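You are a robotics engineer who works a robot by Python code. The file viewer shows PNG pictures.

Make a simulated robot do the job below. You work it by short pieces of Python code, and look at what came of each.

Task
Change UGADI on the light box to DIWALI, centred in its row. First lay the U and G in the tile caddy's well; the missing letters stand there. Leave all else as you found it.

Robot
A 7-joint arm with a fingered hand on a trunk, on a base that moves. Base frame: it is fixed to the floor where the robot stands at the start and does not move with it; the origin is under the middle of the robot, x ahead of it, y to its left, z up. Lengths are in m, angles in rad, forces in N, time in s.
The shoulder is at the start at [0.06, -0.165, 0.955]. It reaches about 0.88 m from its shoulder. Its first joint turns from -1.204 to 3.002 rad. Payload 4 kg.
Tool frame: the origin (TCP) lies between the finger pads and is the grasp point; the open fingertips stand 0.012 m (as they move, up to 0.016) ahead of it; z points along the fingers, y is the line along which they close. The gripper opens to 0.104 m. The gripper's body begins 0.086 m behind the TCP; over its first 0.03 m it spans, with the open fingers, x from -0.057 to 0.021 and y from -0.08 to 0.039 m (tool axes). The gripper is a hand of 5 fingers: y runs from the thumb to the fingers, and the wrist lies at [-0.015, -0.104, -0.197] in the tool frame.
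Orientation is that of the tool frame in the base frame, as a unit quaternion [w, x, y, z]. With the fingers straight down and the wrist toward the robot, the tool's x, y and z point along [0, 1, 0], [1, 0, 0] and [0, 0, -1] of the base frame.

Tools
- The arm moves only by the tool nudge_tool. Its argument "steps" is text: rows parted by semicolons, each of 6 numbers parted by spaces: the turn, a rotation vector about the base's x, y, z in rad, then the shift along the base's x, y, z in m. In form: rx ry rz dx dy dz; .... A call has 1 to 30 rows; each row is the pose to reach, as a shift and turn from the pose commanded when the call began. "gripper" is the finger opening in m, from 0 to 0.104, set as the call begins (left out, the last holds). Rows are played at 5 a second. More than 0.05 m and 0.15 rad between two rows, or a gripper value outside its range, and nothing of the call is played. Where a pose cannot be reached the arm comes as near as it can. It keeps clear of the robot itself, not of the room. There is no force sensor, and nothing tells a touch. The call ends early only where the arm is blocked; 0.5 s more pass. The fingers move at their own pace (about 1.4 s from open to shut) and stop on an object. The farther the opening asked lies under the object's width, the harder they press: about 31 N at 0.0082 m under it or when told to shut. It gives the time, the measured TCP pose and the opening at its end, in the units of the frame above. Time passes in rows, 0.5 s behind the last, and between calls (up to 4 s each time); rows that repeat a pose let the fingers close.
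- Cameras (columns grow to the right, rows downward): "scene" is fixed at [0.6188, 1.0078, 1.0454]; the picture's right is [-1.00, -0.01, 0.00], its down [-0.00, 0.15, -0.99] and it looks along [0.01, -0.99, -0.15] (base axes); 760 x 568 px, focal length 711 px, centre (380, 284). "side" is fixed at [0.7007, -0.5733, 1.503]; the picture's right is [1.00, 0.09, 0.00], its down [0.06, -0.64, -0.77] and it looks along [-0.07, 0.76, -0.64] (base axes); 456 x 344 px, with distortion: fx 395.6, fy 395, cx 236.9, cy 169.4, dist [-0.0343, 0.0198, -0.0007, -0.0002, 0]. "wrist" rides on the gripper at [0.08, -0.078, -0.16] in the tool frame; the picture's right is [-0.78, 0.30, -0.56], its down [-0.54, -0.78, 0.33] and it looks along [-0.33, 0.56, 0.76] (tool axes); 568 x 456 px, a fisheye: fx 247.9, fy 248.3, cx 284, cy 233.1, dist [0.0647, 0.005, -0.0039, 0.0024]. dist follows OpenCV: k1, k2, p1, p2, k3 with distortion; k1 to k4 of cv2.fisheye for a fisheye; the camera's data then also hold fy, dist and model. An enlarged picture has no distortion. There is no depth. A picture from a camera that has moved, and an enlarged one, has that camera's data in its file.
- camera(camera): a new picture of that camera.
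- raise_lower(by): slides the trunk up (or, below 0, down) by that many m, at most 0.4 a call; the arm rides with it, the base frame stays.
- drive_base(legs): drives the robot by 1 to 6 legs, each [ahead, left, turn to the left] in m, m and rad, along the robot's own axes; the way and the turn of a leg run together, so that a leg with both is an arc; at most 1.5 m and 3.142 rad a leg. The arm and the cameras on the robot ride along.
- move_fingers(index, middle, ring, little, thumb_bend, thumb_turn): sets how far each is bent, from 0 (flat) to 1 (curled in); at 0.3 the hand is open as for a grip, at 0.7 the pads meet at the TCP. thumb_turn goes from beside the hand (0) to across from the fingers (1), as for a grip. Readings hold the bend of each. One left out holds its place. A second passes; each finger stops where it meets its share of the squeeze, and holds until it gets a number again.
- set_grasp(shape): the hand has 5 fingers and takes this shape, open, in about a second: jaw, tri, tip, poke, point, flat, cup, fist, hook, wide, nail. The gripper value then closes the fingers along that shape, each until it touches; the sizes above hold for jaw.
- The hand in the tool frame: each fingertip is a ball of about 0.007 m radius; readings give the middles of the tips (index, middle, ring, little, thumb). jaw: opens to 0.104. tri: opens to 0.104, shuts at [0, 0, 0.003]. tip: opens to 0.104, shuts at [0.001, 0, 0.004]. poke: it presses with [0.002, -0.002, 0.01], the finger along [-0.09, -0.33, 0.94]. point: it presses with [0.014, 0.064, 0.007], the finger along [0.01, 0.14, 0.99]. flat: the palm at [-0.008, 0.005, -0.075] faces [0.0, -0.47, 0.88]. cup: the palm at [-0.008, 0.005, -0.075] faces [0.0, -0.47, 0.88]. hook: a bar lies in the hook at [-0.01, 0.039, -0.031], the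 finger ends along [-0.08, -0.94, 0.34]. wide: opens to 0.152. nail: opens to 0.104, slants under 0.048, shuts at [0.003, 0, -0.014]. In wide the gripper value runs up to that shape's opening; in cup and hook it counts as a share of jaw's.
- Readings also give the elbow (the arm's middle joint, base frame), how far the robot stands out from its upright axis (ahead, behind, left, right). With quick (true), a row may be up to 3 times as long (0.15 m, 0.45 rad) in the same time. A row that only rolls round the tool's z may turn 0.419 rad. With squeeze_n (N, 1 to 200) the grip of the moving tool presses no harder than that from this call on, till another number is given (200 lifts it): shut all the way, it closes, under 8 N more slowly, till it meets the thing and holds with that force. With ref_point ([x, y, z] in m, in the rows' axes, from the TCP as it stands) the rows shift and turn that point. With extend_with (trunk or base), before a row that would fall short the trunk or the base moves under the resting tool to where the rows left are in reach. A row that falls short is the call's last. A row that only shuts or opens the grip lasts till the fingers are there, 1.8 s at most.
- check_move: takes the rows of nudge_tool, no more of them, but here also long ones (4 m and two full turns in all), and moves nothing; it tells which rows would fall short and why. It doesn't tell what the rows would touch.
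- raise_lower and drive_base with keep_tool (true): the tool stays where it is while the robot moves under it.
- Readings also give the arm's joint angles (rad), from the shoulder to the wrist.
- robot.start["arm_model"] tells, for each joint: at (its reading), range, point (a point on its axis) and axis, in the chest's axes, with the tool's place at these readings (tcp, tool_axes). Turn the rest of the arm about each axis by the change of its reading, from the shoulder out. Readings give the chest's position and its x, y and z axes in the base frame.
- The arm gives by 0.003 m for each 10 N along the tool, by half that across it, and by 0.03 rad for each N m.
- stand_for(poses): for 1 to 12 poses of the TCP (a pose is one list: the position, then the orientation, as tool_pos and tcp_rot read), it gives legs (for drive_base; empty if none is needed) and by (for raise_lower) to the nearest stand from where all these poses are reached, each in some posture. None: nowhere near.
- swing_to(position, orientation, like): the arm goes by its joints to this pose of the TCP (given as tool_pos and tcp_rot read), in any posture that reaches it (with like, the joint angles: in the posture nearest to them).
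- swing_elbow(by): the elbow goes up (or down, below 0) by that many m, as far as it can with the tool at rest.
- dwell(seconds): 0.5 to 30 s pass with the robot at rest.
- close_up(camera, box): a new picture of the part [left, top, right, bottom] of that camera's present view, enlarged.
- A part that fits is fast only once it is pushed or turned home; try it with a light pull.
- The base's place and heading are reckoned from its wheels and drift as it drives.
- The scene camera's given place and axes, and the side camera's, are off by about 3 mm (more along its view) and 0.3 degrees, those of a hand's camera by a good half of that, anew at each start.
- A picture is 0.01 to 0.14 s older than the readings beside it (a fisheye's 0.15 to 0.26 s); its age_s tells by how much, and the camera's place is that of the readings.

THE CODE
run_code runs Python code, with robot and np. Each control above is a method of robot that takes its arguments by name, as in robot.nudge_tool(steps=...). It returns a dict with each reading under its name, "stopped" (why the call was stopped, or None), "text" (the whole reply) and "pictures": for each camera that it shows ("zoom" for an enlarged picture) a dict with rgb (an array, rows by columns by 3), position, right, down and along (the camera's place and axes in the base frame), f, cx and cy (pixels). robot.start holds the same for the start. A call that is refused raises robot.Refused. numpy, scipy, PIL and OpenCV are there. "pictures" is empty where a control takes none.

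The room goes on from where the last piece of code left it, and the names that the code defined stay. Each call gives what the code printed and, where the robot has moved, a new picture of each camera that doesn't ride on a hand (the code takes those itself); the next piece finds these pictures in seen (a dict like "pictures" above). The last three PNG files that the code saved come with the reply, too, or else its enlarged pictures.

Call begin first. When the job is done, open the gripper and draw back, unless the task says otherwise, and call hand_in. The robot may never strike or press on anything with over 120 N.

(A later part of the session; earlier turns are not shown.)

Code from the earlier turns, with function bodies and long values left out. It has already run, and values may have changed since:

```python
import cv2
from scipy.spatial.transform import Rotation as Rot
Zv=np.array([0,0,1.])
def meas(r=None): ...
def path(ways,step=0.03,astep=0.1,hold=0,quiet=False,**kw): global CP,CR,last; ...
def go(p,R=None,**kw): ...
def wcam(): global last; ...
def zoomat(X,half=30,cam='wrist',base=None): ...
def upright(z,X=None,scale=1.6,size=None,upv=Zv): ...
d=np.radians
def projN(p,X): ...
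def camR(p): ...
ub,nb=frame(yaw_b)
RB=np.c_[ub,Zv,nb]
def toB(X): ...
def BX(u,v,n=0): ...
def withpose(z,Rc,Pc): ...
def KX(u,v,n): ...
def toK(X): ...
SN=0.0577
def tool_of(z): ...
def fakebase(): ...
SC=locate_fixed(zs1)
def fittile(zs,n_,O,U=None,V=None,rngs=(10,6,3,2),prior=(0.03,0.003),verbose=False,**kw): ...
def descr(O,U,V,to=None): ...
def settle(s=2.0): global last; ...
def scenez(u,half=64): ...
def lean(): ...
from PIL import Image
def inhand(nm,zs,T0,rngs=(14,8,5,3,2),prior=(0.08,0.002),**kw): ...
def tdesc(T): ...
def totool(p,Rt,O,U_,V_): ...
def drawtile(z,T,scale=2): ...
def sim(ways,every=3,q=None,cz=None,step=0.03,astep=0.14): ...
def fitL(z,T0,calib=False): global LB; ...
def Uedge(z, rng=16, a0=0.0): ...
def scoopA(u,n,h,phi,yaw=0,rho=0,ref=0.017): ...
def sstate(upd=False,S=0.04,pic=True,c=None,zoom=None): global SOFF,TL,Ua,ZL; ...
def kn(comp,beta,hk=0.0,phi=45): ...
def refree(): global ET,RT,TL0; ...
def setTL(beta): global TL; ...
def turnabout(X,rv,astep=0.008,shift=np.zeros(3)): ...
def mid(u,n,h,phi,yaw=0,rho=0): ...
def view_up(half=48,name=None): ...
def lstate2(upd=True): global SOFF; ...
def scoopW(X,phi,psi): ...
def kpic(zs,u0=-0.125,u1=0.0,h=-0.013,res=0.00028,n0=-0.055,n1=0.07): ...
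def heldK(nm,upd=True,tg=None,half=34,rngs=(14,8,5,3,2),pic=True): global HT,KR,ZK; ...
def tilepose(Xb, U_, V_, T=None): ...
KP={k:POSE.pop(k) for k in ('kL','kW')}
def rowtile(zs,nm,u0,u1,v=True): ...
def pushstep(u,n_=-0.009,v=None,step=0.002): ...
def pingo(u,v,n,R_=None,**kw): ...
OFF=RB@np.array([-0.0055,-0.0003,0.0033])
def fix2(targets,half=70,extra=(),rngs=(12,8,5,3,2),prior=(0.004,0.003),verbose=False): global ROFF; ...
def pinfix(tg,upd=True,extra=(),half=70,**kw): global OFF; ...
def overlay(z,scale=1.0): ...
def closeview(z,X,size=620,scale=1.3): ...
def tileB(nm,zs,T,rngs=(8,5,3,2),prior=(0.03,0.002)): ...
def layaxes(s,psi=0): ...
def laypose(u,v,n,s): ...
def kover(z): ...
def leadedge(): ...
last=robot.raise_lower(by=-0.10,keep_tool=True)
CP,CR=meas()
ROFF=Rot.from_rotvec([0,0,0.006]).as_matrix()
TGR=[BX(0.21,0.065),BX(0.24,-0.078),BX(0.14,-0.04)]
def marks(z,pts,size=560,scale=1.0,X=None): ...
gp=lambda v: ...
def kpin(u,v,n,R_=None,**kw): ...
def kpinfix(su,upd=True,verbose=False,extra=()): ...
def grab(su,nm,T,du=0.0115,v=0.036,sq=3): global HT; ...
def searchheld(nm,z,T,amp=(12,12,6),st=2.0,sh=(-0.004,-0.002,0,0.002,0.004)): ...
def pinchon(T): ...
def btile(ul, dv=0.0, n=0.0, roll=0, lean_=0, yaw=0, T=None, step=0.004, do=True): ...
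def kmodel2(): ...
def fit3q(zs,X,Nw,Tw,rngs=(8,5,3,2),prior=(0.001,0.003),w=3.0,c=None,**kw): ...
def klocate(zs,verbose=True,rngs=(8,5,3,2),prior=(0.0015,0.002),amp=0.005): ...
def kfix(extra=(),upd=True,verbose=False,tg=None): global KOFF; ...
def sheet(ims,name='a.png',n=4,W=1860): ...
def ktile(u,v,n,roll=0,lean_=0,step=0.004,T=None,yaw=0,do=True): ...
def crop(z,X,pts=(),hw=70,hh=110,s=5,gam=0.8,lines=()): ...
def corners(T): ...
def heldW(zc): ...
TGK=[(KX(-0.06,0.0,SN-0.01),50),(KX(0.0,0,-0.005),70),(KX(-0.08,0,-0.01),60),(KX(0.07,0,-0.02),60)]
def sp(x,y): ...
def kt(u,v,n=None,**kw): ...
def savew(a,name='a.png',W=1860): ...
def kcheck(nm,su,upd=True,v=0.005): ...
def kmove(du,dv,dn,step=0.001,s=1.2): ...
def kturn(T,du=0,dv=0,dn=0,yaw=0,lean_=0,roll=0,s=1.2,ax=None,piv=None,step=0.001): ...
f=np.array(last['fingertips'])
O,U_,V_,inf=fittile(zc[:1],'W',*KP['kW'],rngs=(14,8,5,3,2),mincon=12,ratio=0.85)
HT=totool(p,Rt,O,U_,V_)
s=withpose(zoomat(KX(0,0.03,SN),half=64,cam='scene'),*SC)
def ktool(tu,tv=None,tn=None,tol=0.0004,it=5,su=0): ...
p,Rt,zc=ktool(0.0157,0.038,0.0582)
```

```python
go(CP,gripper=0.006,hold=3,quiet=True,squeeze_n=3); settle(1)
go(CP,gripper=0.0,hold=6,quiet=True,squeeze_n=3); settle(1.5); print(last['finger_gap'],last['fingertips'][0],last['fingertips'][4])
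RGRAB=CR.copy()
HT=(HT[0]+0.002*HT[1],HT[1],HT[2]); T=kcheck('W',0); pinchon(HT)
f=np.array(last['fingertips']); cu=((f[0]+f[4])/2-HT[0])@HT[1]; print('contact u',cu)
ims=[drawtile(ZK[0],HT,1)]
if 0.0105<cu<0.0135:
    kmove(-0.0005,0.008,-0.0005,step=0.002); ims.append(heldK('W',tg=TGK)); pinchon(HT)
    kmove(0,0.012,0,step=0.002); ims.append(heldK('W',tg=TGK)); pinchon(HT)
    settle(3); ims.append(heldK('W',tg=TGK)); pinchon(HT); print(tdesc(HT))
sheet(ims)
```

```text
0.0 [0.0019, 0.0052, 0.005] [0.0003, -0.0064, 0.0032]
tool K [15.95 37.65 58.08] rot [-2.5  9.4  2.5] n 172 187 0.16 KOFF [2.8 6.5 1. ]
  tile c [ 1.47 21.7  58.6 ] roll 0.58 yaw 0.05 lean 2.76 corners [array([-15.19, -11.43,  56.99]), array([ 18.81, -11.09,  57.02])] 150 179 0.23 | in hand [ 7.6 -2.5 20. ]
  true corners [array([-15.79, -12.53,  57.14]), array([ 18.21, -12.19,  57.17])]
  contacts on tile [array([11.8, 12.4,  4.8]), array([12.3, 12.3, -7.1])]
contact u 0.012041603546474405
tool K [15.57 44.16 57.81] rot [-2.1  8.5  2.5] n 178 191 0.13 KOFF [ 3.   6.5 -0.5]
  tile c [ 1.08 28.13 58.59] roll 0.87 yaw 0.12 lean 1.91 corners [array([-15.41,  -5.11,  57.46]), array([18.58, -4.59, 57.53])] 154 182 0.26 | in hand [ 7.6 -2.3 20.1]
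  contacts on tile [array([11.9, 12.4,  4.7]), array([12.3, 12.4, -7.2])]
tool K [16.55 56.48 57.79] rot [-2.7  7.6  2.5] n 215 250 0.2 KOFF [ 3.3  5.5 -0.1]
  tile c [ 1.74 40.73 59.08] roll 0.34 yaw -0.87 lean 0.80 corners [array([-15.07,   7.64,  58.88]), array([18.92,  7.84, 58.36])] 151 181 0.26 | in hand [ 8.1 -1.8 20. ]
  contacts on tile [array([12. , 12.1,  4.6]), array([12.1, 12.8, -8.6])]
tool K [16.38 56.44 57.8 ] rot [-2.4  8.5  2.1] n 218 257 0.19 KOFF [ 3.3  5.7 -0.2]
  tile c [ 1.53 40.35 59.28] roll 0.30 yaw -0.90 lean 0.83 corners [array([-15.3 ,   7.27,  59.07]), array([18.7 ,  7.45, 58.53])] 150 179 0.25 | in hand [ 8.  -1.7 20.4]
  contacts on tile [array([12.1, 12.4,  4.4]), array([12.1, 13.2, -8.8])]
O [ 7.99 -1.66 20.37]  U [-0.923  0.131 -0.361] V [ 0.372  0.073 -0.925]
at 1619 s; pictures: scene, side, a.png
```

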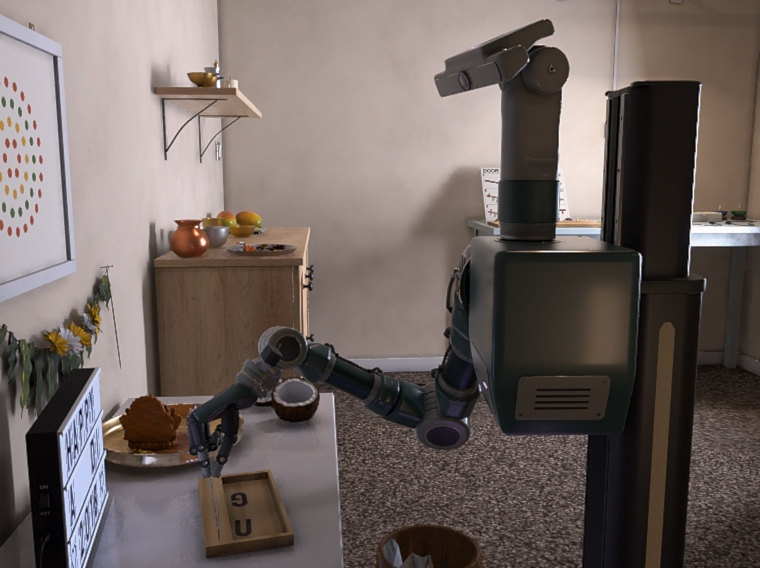

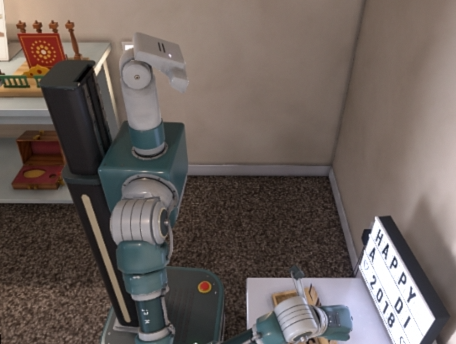

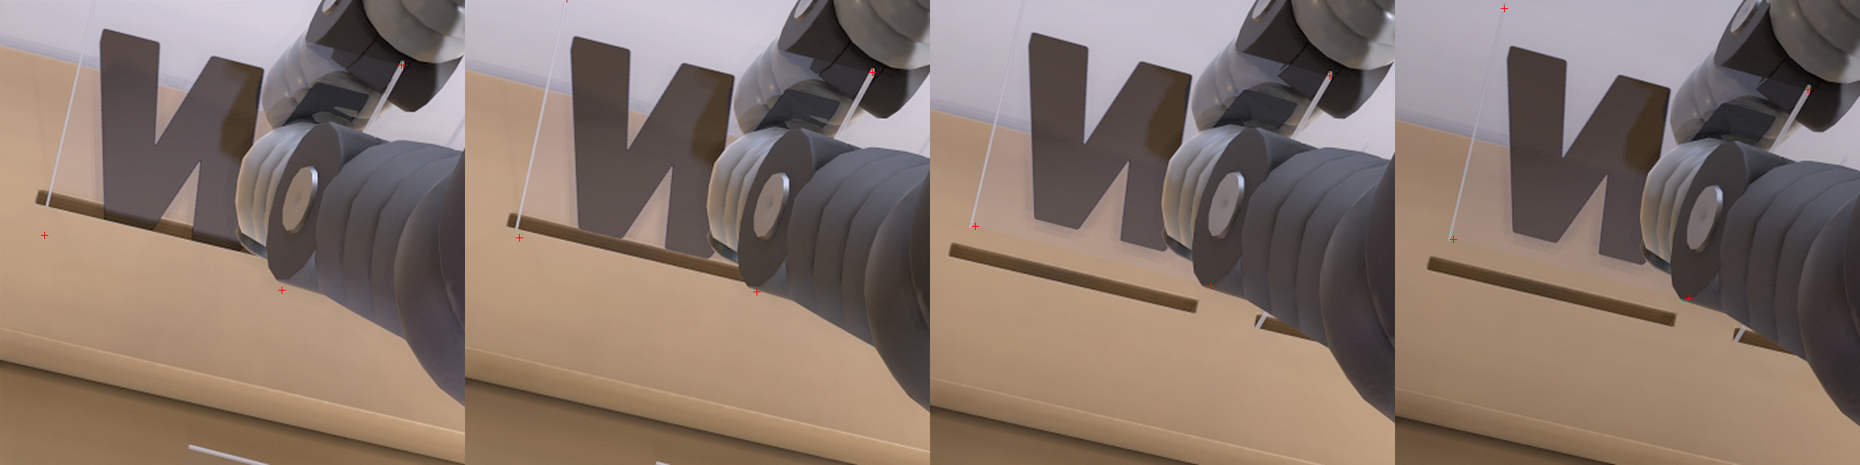

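```python
kmove(0,0.075,0,step=0.01,s=0.5)
w=[btile(0.305,0.04,-0.07,do=False)]
sim(w,every=2)
path(w,step=0.015,astep=0.04); settle(2)
def heldB(nm,upd=True,half=36,tg=None,rngs=(8,5,3,2),**kw):
    global HT,ZB,BR,ROFF
    pm,Rm=meas(); p,Rt,zc=pinfix(tg or TGR,upd=upd,extra=[(pm+OFF+Rm@HT[0],half)]); ZB=zc
    HT,inf=inhand(nm,zc[-1:],HT,rngs=rngs,prior=(0.05,0.002),**kw); BR=Rt@CR.T
    T=(p+Rt@HT[0],Rt@HT[1],Rt@HT[2])
    print('  tile',descr(*T),'left corners',[(toB(c)*1e3).round(2) for c in corners(T)[:2]],inf['n'],inf['of'],round(inf['rms'],2),'| in hand',(HT[0]*1e3).round(1))
    return T
T=heldB('W')
sheet([wcam()['rgb'],drawtile(ZB[-1],HT,1),overlay(ZB[0]),overlay(ZB[1])])
```

```text
0 [ 0.33  0.66  0.02  2.03  0.98 -1.47  0.38] el [ 0.55 -0.25  0.64] wr [ 0.8  -0.17  0.83]
2 [ 0.44  0.68  0.01  1.83  1.02 -1.45  0.26] el [ 0.58 -0.25  0.66] wr [ 0.84 -0.21  0.84]
4 [ 0.58  0.68 -0.02  1.61  1.05 -1.43  0.14] el [ 0.61 -0.25  0.68] wr [ 0.88 -0.25  0.84]
5 [ 0.65  0.68 -0.04  1.48  1.05 -1.42  0.08] el [ 0.63 -0.25  0.69] wr [ 0.91 -0.27  0.85]
at [ 1.0128 -0.1725  0.6771] err mm [-0.1 -0.5 -0.1] rot [0.    0.009 0.001] gap 0.0 q [0.656, 0.688, -0.044, 1.489, 1.052, -1.428, 0.093] chest z 0.8872
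pinch [335.49  47.47 -74.  ] off [-7.4 -1.4  5.6] index [334.6  48.4 -68.4] thumb [335.2  47.5 -80.8] rot [-7.  7. -1.]
  tile c [322.59  34.74 -73.12] roll 0.71 yaw 1.25 lean 0.12 left corners [array([306.01,   1.53, -73.56]), array([305.19,  67.53, -73.42])] 157 170 0.23 | in hand [ 7.6 -2.1 20.2]
at 1627 s; pictures: scene, side, a.png
```

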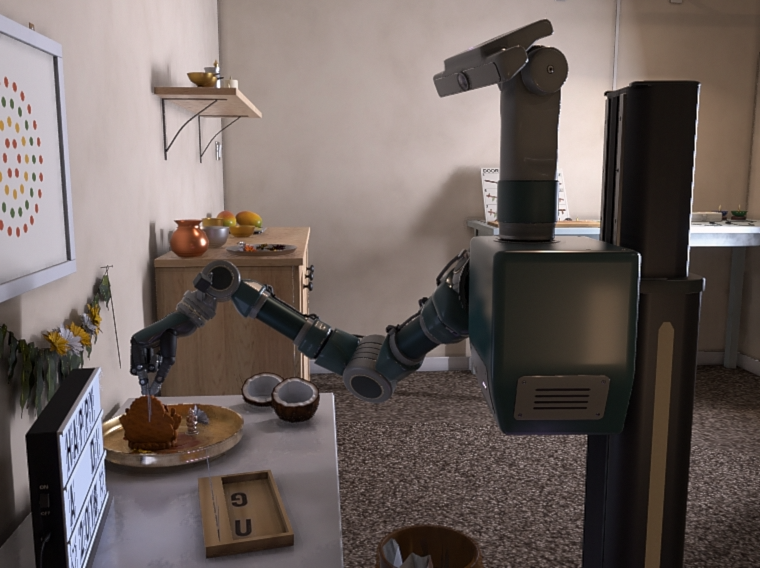

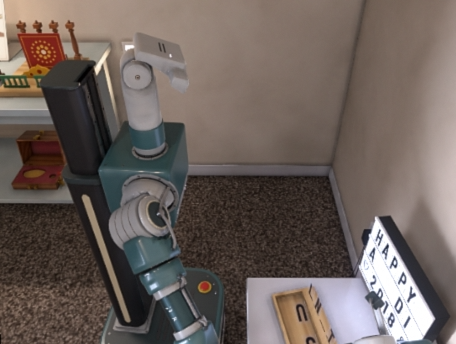

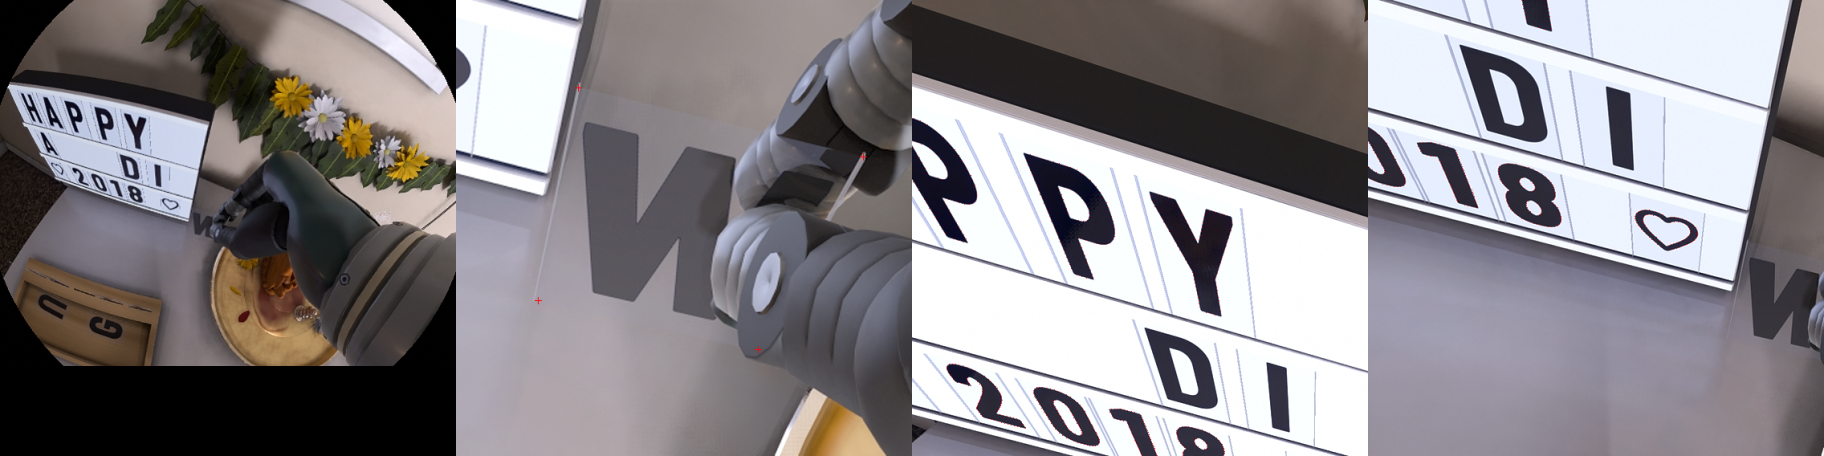

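```python
btile(0.306,0.004,-0.03,roll=0.5,step=0.01); btile(0.306,0.0,0.0,roll=0.5,step=0.006); settle(2)
T=heldB('W')
def bpic(T,name='a.png',zoomw=True):
    cs=corners(T); s=scenez(0.2975)
    a=crop(s,BX(0.2975,-0.006,0),hw=70,hh=140,s=3,gam=0.7); b=crop(s,BX(0.2975,-0.006,0),[cs,mouth],hw=70,hh=140,s=3,gam=0.7)
    z=withpose(zoomat(BX(0.2975,-0.002,0)-OFF,half=26,base=fakebase()),camR(ZB[0]),ZB[0]['position'])
    v=upright(z,BX(0.2975,-0.002,0),scale=1.7,size=(840,840)); c=(255*(v['rgb']/255.)**0.8).astype(np.uint8).copy()
    for P_,col in ((cs,(255,0,0)),(mouth,(0,255,0))):
        for q in projN(v,np.array(P_)): cv2.drawMarker(c,(int(round(q[0])),int(round(q[1]))),col,cv2.MARKER_CROSS,7,1)
    savew(np.hstack([a,b,c]),name); return s,z
mouth=[BX(0.2975,v,n) for v in (-0.0402,0.028) for n in (-0.001,0.001)]
s,z=bpic(T)
```

```text
pinch [334.62   5.42  -1.28] off [-8.7 -2.7  5.5] index [333.9   6.3   4.4] thumb [334.2   5.5  -8.1] rot [-6.  4.  2.]
  tile c [321.7   -7.3   -0.14] roll 0.45 yaw -0.17 lean 0.38 left corners [array([304.96, -40.43,  -0.31]), array([304.44,  25.56,   0.13])] 156 169 0.23 | in hand [ 7.6 -2.1 20.3]
at 1632 s; pictures: scene, side, a.png
```

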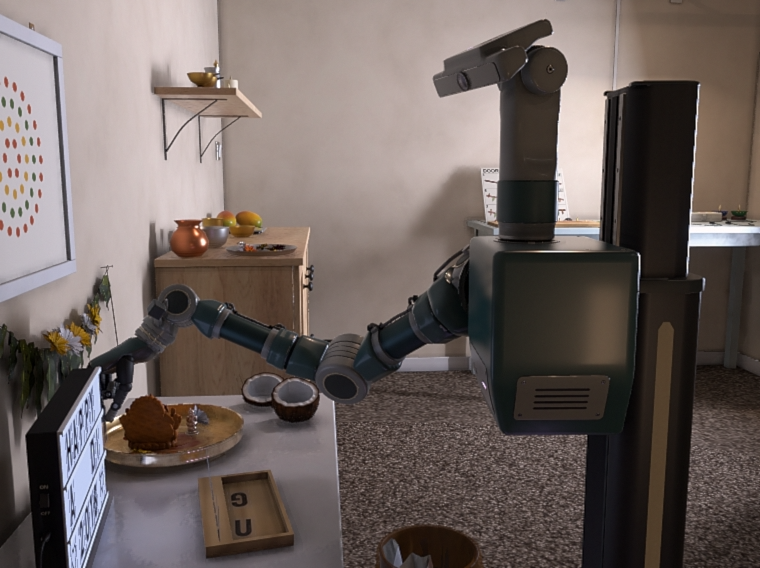

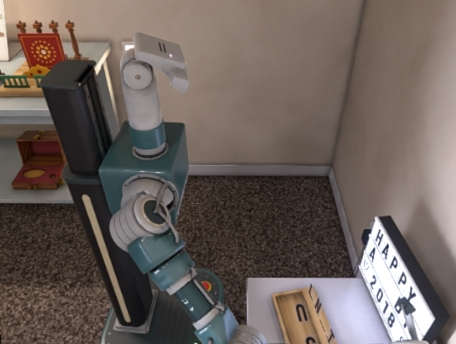

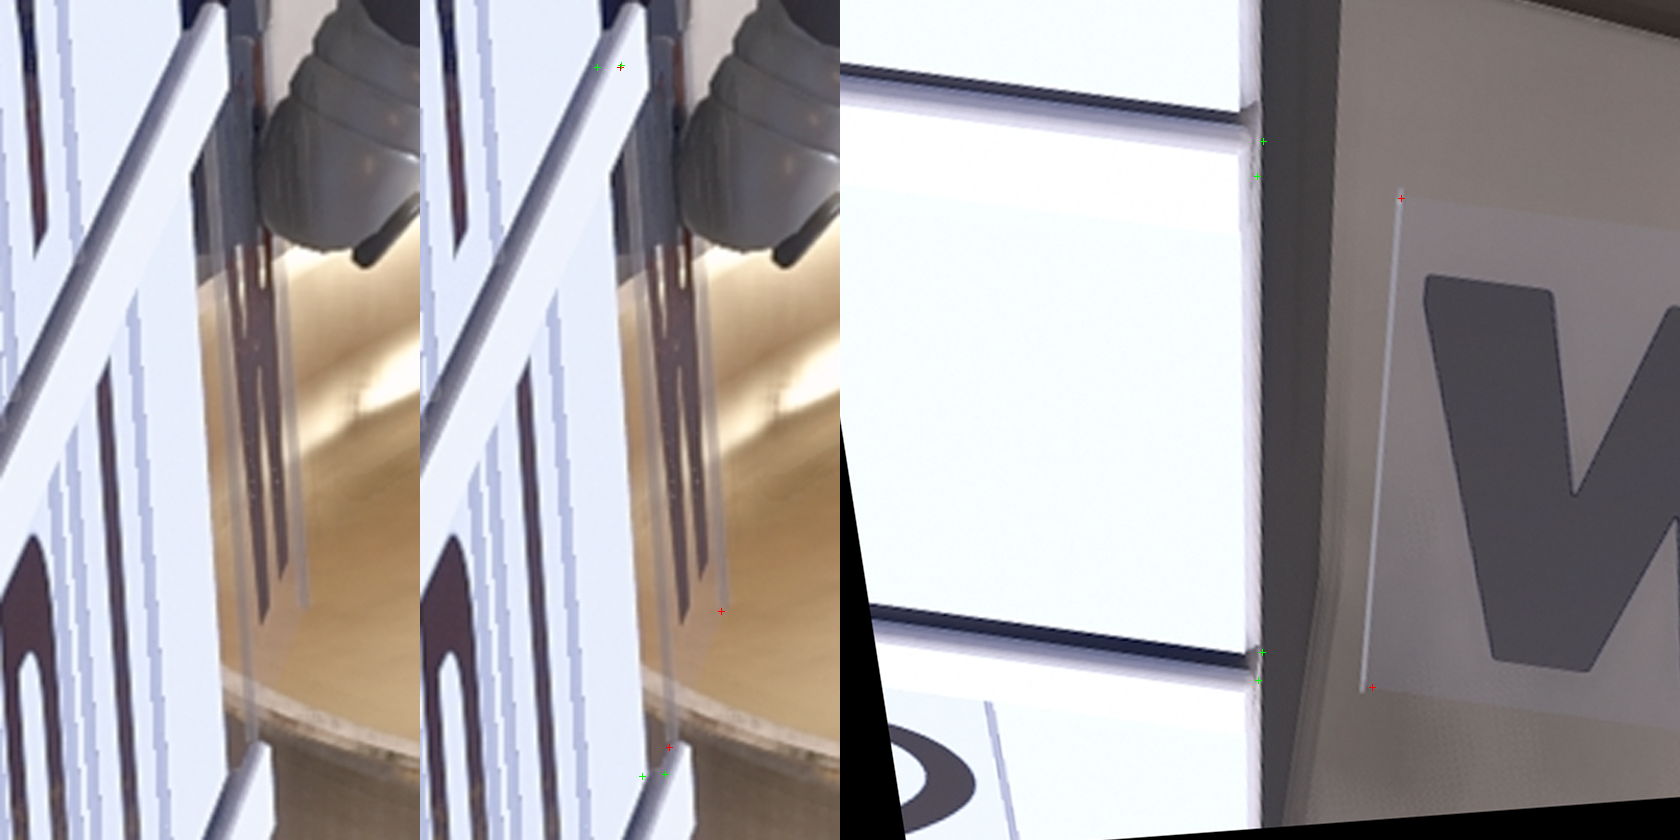

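```python
TBIAS={'W':dict(roll=0.5,du=-0.0003)}
def truT(nm,T):
    b=TBIAS.get(nm,{}); O,U_,V_=T; Nn=np.cross(V_,U_); Rm=Rot.from_rotvec(d(b.get('roll',0))*Nn).as_matrix()
    return O+b.get('du',0)*U_+b.get('dv',0)*V_,Rm@U_,Rm@V_
def bstate(nm,pic=True):
    T=truT(nm,heldB(nm)); print('  TRUE',descr(*T),[(toB(c)*1e3).round(2) for c in corners(T)[:2]])
    if pic: bpic(T)
    return T
def bservo(nm,T,u,v=-0.0391,n=0.0,roll=0,lean_=0,yaw=0,gain=1.0,ga=1.0,step=0.002,s=1.5):
    # lower left corner of the held tile to (u,v,n)
    c=toB(corners(T)[0]); uu=T[1]@RB; vv=T[2]@RB; Tt=truT(nm,HT); e=gain*(np.array([u,v,n])-c); e[0]=u-c[0]
    kturn(T,*e,yaw=ga*(yaw-np.degrees(uu[2])),lean_=ga*(lean_-np.degrees(vv[2])),roll=ga*(roll-np.degrees(uu[1])),ax=(ub,nb),piv=corners(Tt)[0],step=step,s=s)
T=truT('W',T); print(descr(*T))
bservo('W',T,0.2995,roll=-1.5); T=bstate('W')
```

```text
c [321.4   -7.3   -0.14] roll -0.05 yaw -0.18 lean 0.38
pinch [331.82   7.16   0.04] off [-7.8 -1.3  6.7] index [331.1   8.1   5.7] thumb [331.4   7.2  -6.8] rot [-2.  6.  1.]
  tile c [318.59  -5.27   1.26] roll -0.94 yaw 0.07 lean -0.24 left corners [array([301.05, -37.98,   1.38]), array([302.13,  28.01,   1.1 ])] 155 168 0.24 | in hand [ 7.5 -2.1 20.3]
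  TRUE c [318.29  -5.26   1.26] roll -1.44 yaw 0.07 lean -0.24 [array([300.46, -37.82,   1.38]), array([302.12,  28.15,   1.1 ])]
at 1634 s; pictures: scene, side, a.png
```

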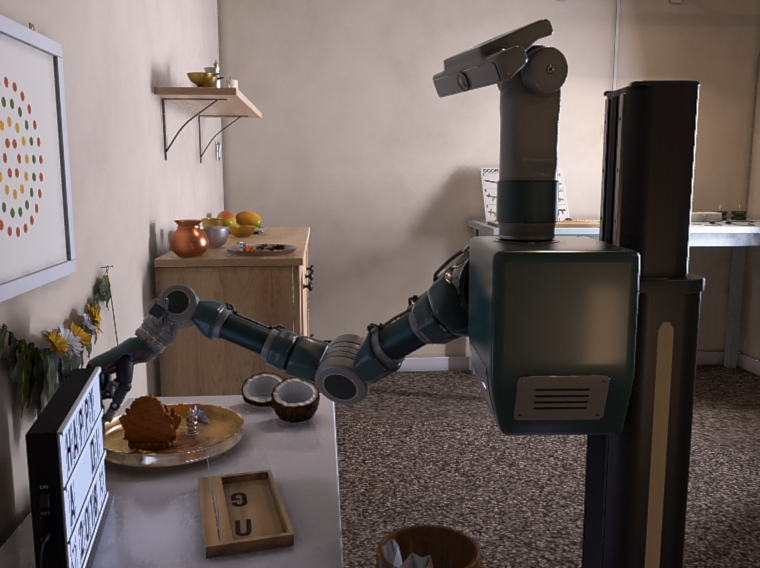

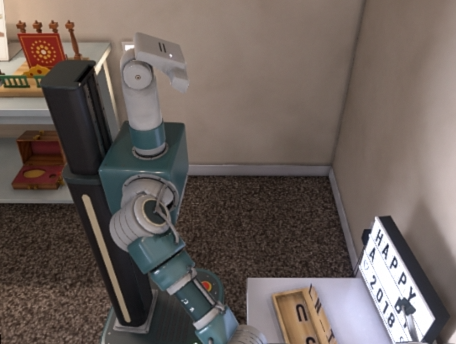

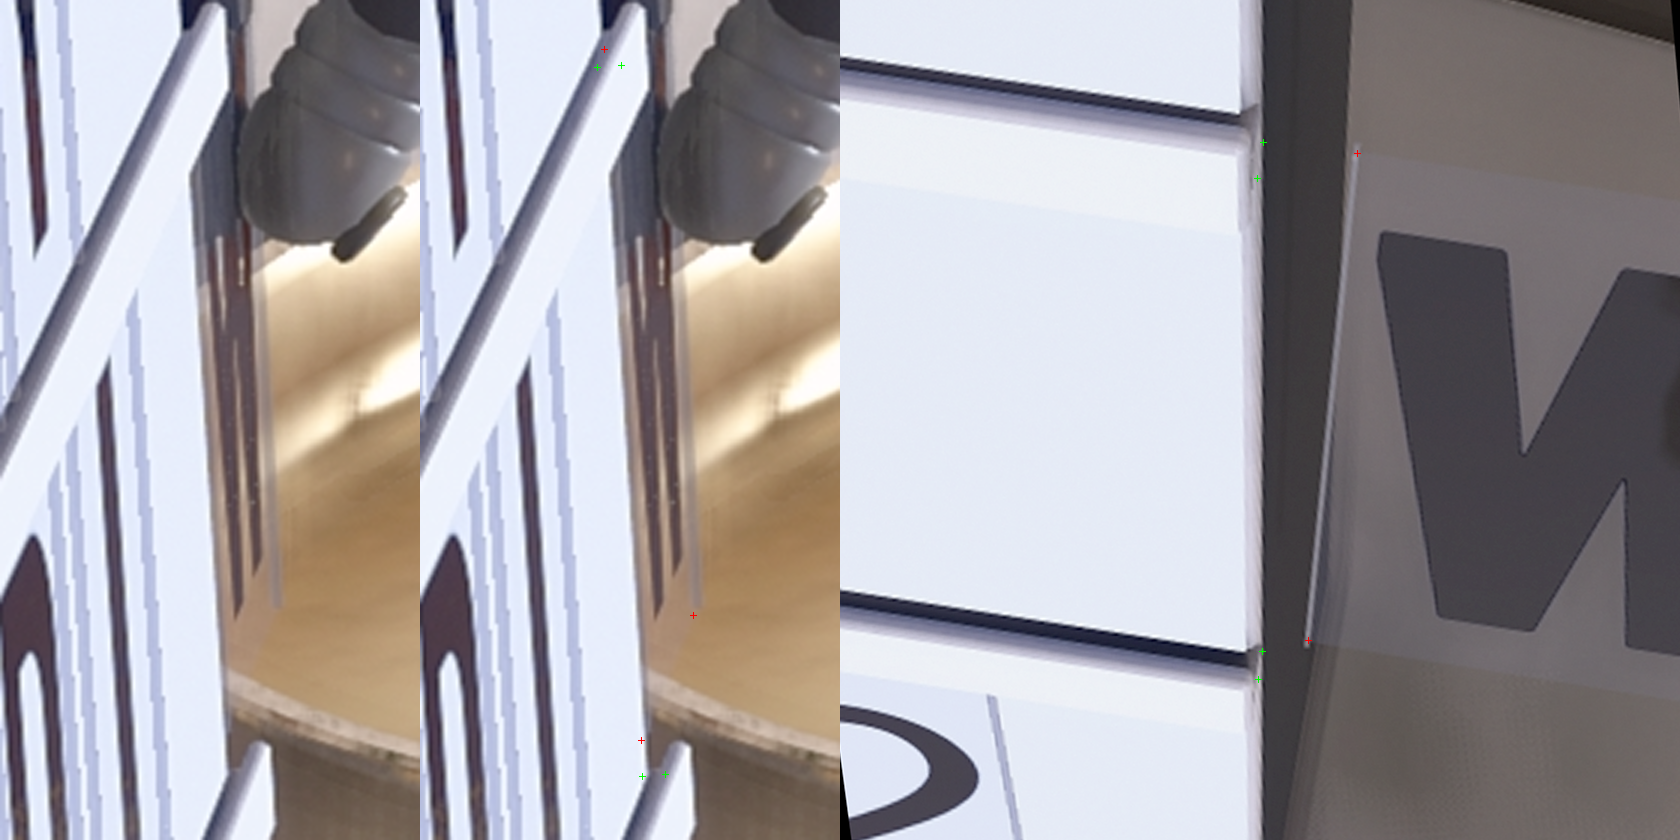

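```python
BB=np.array([0,0.00055,-0.00028])
def bstate(nm,pic=True):
    T=truT(nm,heldB(nm)); T=(T[0]+RB@BB,T[1],T[2]); print('  TRUE',descr(*T),[(toB(c)*1e3).round(2) for c in corners(T)[:2]],'read-cmd',((meas()[0]-CP)@RB*1e3).round(1))
    if pic: bpic(T)
    return T
T=(T[0]+RB@BB,T[1],T[2])
for k in range(3):
    bservo('W',T,0.2995,roll=-1.5,gain=0.7,ga=0.0,step=0.001); T=bstate('W')
    c=toB(corners(T)[0])
    if abs(c[1]+0.0391)<0.0004 and abs(c[2])<0.0002: break
```

```text
pinch [330.59   5.66  -2.05] off [-8.1 -1.6  5.4] index [329.8   6.6   3.6] thumb [330.2   5.7  -8.9] rot [-2.  6.  0.]
  tile c [317.36  -6.7   -0.85] roll -0.94 yaw 0.12 lean -0.26 left corners [array([299.82, -39.41,  -0.74]), array([300.91,  26.58,  -1.03])] 156 170 0.24 | in hand [ 7.6 -2.1 20.3]
  TRUE c [317.06  -6.14  -1.13] roll -1.44 yaw 0.13 lean -0.25 [array([299.23, -38.7 ,  -1.02]), array([300.9 ,  27.27,  -1.31])] read-cmd [ 0.9  0.3 -0.2]
pinch [330.55   5.71  -1.18] off [-8.4 -1.2  5.6] index [329.8   6.7   4.4] thumb [330.2   5.7  -8. ] rot [-2.  6.  1.]
  tile c [317.32  -6.7    0.05] roll -0.94 yaw 0.11 lean -0.25 left corners [array([299.78, -39.41,   0.16]), array([300.87,  26.58,  -0.13])] 155 168 0.24 | in hand [ 7.5 -2.1 20.3]
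  TRUE c [317.02  -6.14  -0.23] roll -1.44 yaw 0.12 lean -0.25 [array([299.19, -38.7 ,  -0.13]), array([300.86,  27.28,  -0.41])] read-cmd [ 0.1 -0.3 -0.2]
at 1639 s; pictures: scene, side, a.png
```

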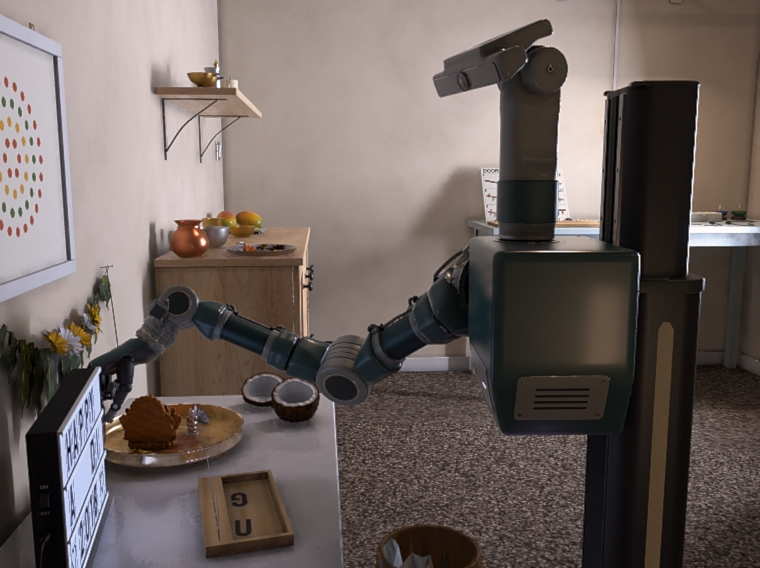

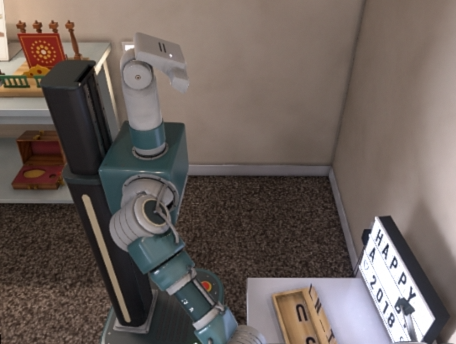

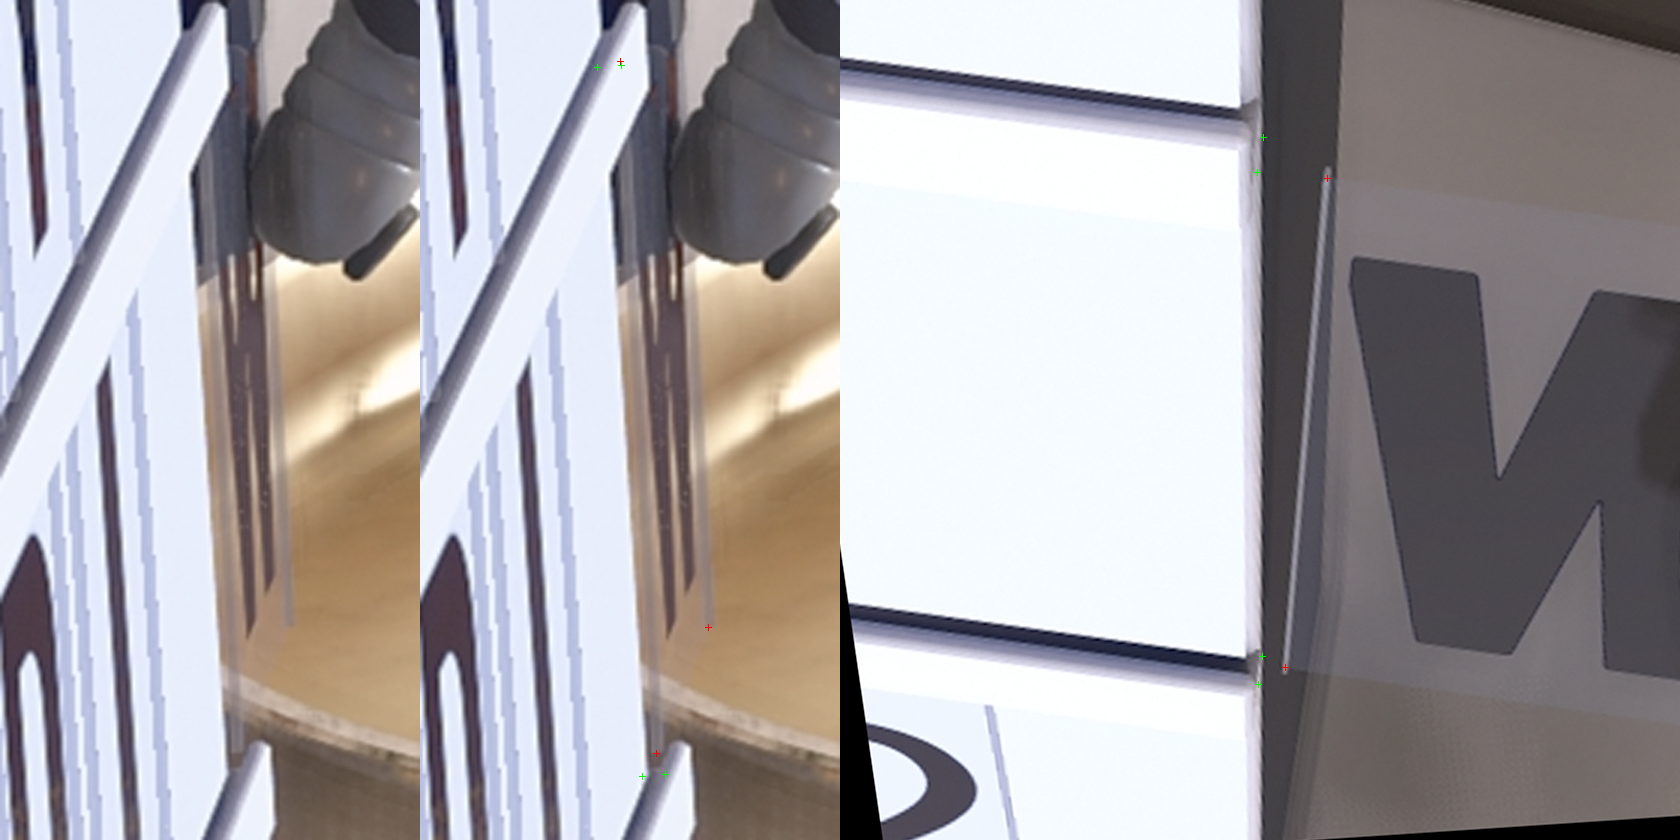

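```python
def bmove(du,dv=0,dn=0,step=0.0006,s=1.2): go(CP+du*ub+dv*Zv+dn*nb,step=step,quiet=True); settle(s)
bmove(-0.0012,-0.0002); T=bstate('W')
c=toB(corners(T)[0])
if abs(c[2])<0.00045 and -0.0399<c[1]<-0.0382:
    bmove(-0.0012); T=bstate('W')
```

```text
pinch [329.99   4.66  -1.29] off [-7.8 -2.1  5.5] index [329.2   5.6   4.3] thumb [329.6   4.7  -8.1] rot [-2.  6.  0.]
  tile c [316.76  -7.74  -0.07] roll -0.94 yaw 0.12 lean -0.26 left corners [array([299.22, -40.46,   0.05]), array([300.3 ,  25.53,  -0.25])] 156 167 0.24 | in hand [ 7.5 -2.1 20.3]
  TRUE c [316.46  -7.19  -0.35] roll -1.44 yaw 0.13 lean -0.26 [array([298.63, -39.75,  -0.24]), array([300.29,  26.23,  -0.53])] read-cmd [ 1.4 -1.3 -0.9]
pinch [328.68   4.69  -1.14] off [-7.9 -2.1  5.6] index [327.9   5.6   4.5] thumb [328.3   4.7  -8. ] rot [-2.  6.  1.]
  tile c [315.41  -7.67   0.08] roll -1.08 yaw 0.14 lean -0.24 left corners [array([297.79, -40.34,   0.17]), array([299.04,  25.65,  -0.1 ])] 156 167 0.24 | in hand [ 7.6 -2.1 20.3]
  TRUE c [315.11  -7.11  -0.2 ] roll -1.58 yaw 0.14 lean -0.24 [array([297.21, -39.63,  -0.11]), array([299.03,  26.35,  -0.38])] read-cmd [ 0.8 -0.9 -0.5]
at 1642 s; pictures: scene, side, a.png
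```

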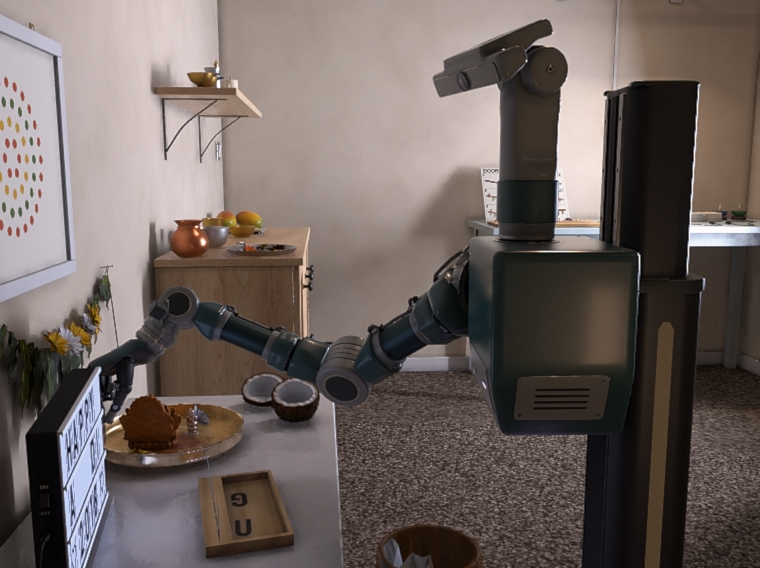

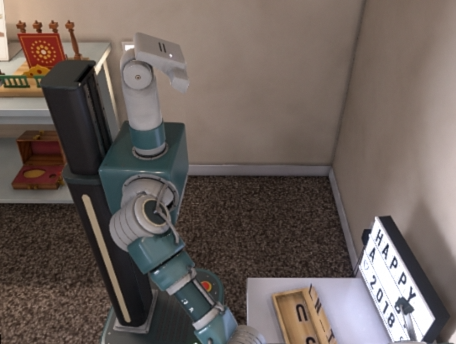

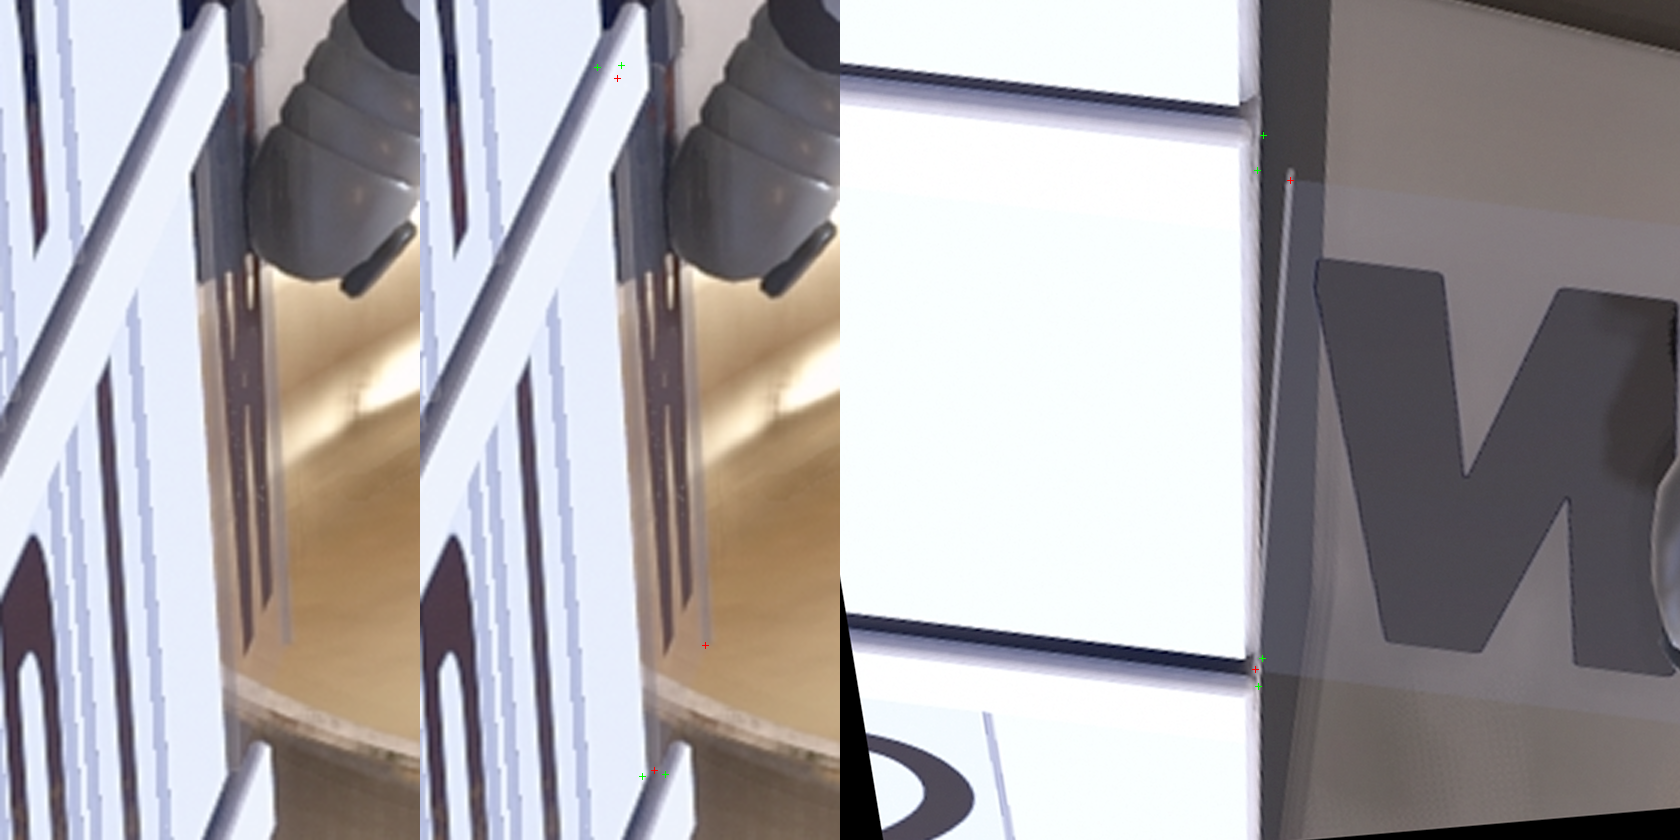

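```python
import io,contextlib
def quiet(f,*a,**k):
    b=io.StringIO()
    with contextlib.redirect_stdout(b): r=f(*a,**k)
    for l in b.getvalue().splitlines():
        if 'fit n' in l or '!!' in l or 'POOR' in l: print('   ',l)
    return r
def bline(T):
    cs=[toB(c)*1e3 for c in corners(T)[:2]]; uu=T[1]@RB; vv=T[2]@RB
    return 'low %s top %s roll %.2f yaw %.2f | hand %s off %s'%(cs[0].round(2),cs[1].round(2),np.degrees(uu[1]),np.degrees(uu[2]),(HT[0]*1e3).round(1),(OFF@RB*1e3).round(1))
def advance(nm,T,uend,du=0.0011,vb=-0.0392,maxn=12,droll=0.0,rolltarget=0.0):
    H0=[x.copy() for x in HT]; stall=0
    for k in range(maxn):
        cs=[toB(c) for c in corners(T)[:2]]
        if cs[0][0]<=uend+0.0003: break
        st=min(du,cs[0][0]-uend); en=-(cs[0][2]+cs[1][2])/2; ev=vb-cs[0][1]; rl=np.degrees((T[1]@RB)[1])
        kturn(T,-st,np.clip(0.5*ev,-0.0004,0.0004),np.clip(0.5*en,-0.0003,0.0003),roll=float(np.clip(rolltarget-rl,-droll,droll)),ax=(ub,nb),piv=corners(HT)[0],step=0.0008,s=1.2)
        T=quiet(bstate,nm,pic=False); print(k,bline(T))
        pr=cs[0][0]-toB(corners(T)[0])[0]; stall=stall+1 if pr<0.3*st else 0
        ch=np.linalg.norm(corners(HT)[0]-corners(H0)[0]),np.linalg.norm(corners(HT)[1]-corners(H0)[1])
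        if max(ch)>0.0011 or stall>=2: print('STOP: in-hand change',np.round(ch,4),'stall',stall); break
    bpic(T); return T
L0=lean(); print('lean',L0)
T=advance('W',T,0.2935); print('lean',lean())
```

```text
lean 0.2
0 low [296.78 -39.41  -0.23] top [298.44  26.56  -0.55] roll -1.44 yaw 0.17 | hand [ 7.6 -2.1 20.2] off [-7.3 -2.   5.4]
1 low [295.45 -39.39   0.24] top [297.04  26.59   0.24] roll -1.38 yaw 1.04 | hand [ 7.5 -2.3 20.3] off [-7.6 -1.9  6.3]
2 low [292.98 -39.44  -0.03] top [295.53  26.51  -0.34] roll -2.21 yaw 0.24 | hand [ 7.8 -2.1 20.1] off [-8.4 -2.7  5.5]
lean 0.21
at 1648 s; pictures: scene, side, a.png
```

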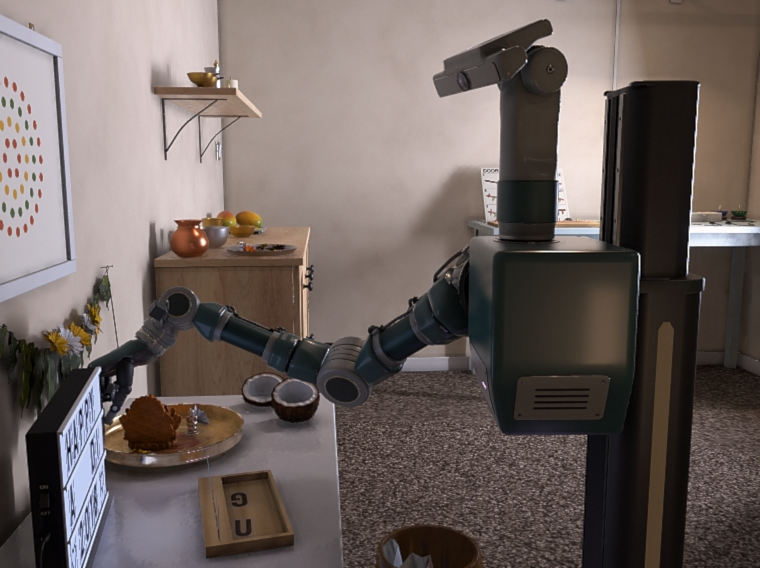

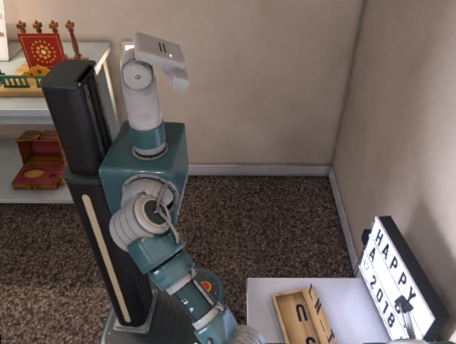

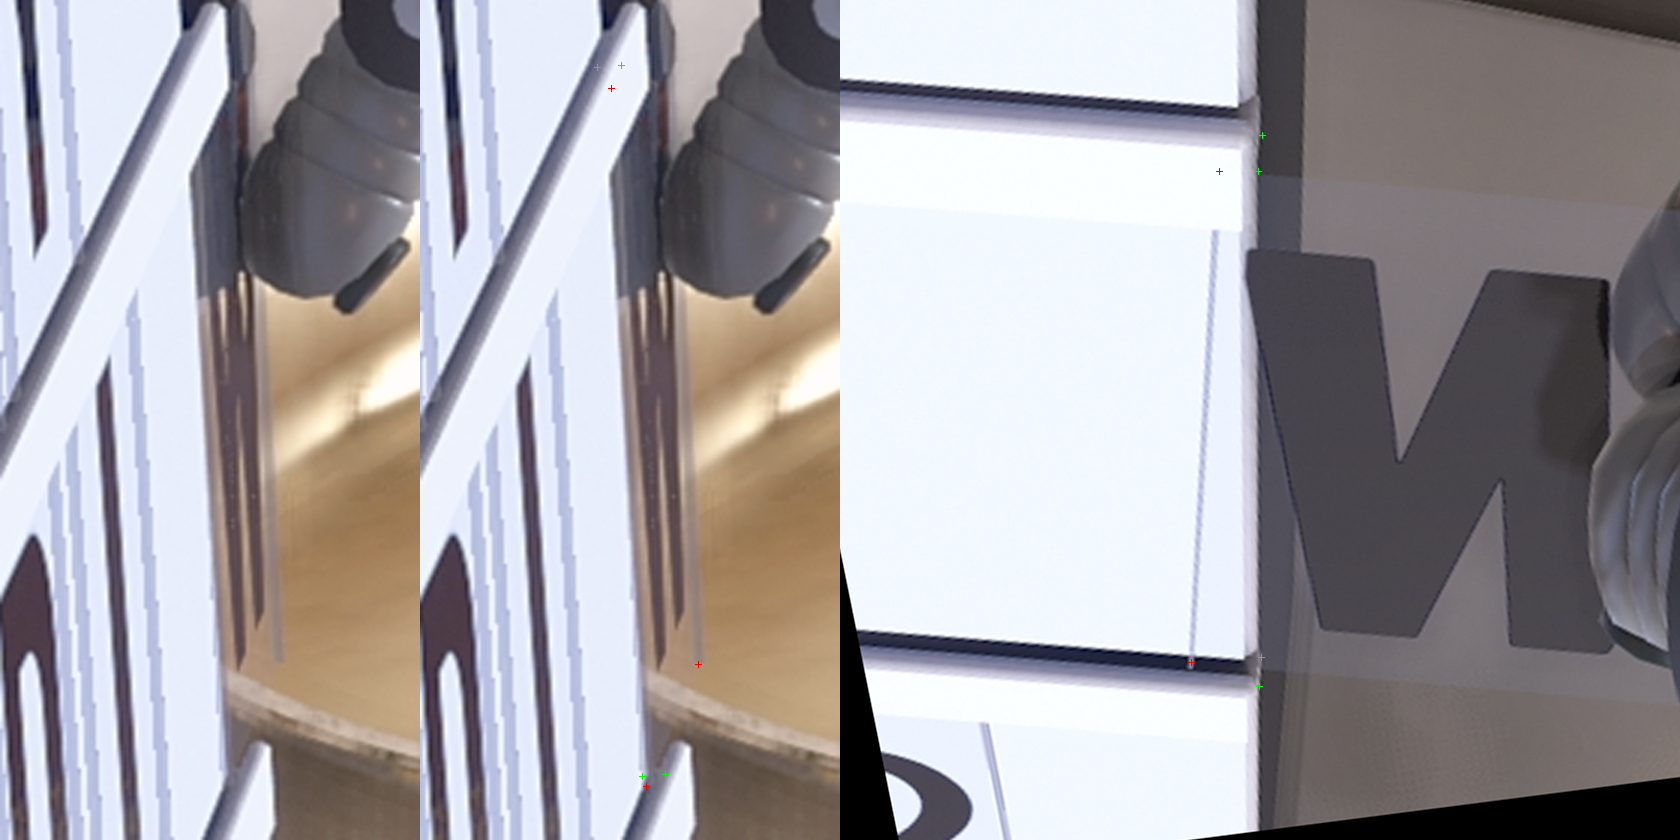

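```python
T=advance('W',T,0.2870,du=0.002,droll=0.8); 
T=advance('W',T,0.2775,du=0.0025,droll=0.4,vb=-0.0394); print('lean',lean()); pinchon(truT('W',HT))
f=np.array(last['fingertips']); p,Rt=tool_of(ZB[0]); print([(toB(p+Rt@f[i])*1e3).round(1) for i in (0,4)])
Image.fromarray(closeview(ZB[-1],BX(0.3,0,0))).save('b.png')
```

```text
0 low [292.8  -39.1    0.14] top [293.75  26.89   0.07] roll -0.82 yaw 0.52 | hand [ 7.6 -2.2 20.1] off [-7.  -2.2  6. ]
1 low [290.1  -39.23   0.22] top [289.91  26.77   0.03] roll 0.17 yaw 1.27 | hand [ 7.5 -2.3 20.2] off [-7.8 -2.   6.3]
2 low [287.62 -39.22  -0.01] top [287.13  26.78  -0.25] roll 0.43 yaw 1.78 | hand [ 7.6 -2.5 20. ] off [-8.7 -2.1  6.5]
3 low [287.23 -38.64   0.08] top [287.46  27.36  -0.19] roll -0.19 yaw 0.71 | hand [ 7.6 -2.3 19.9] off [-8.2 -1.7  6. ]
0 low [284.62 -39.31  -0.28] top [285.11  26.69  -0.43] roll -0.42 yaw 2.24 | hand [ 7.6 -2.6 19.9] off [-8.1 -2.2  6.5]
1 low [282.5  -39.35  -1.02] top [282.29  26.65  -1.08] roll 0.18 yaw 0.72 | hand [ 7.6 -2.3 20.1] off [-7.8 -2.   4.8]
2 low [279.41 -39.41  -0.38] top [279.21  26.59  -0.55] roll 0.18 yaw 1.95 | hand [ 7.6 -2.5 20. ] off [-8.6 -1.9  5.6]
3 low [277.29 -39.5   -0.87] top [277.31  26.5   -0.99] roll -0.01 yaw 3.19 | hand [ 7.4 -2.9 20. ] off [-8.8 -2.   5.8]
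STOP: in-hand change [0.0015 0.0014] stall 0
lean 0.25
  contacts on tile [array([12.1, 13.2,  3.5]), array([12.6, 12.5, -8.3])]
[array([306.2,   6.1,   4.5]), array([307.3,   5.5,  -7.3])]
at 1665 s; pictures: scene, side, a.png, b.png
```

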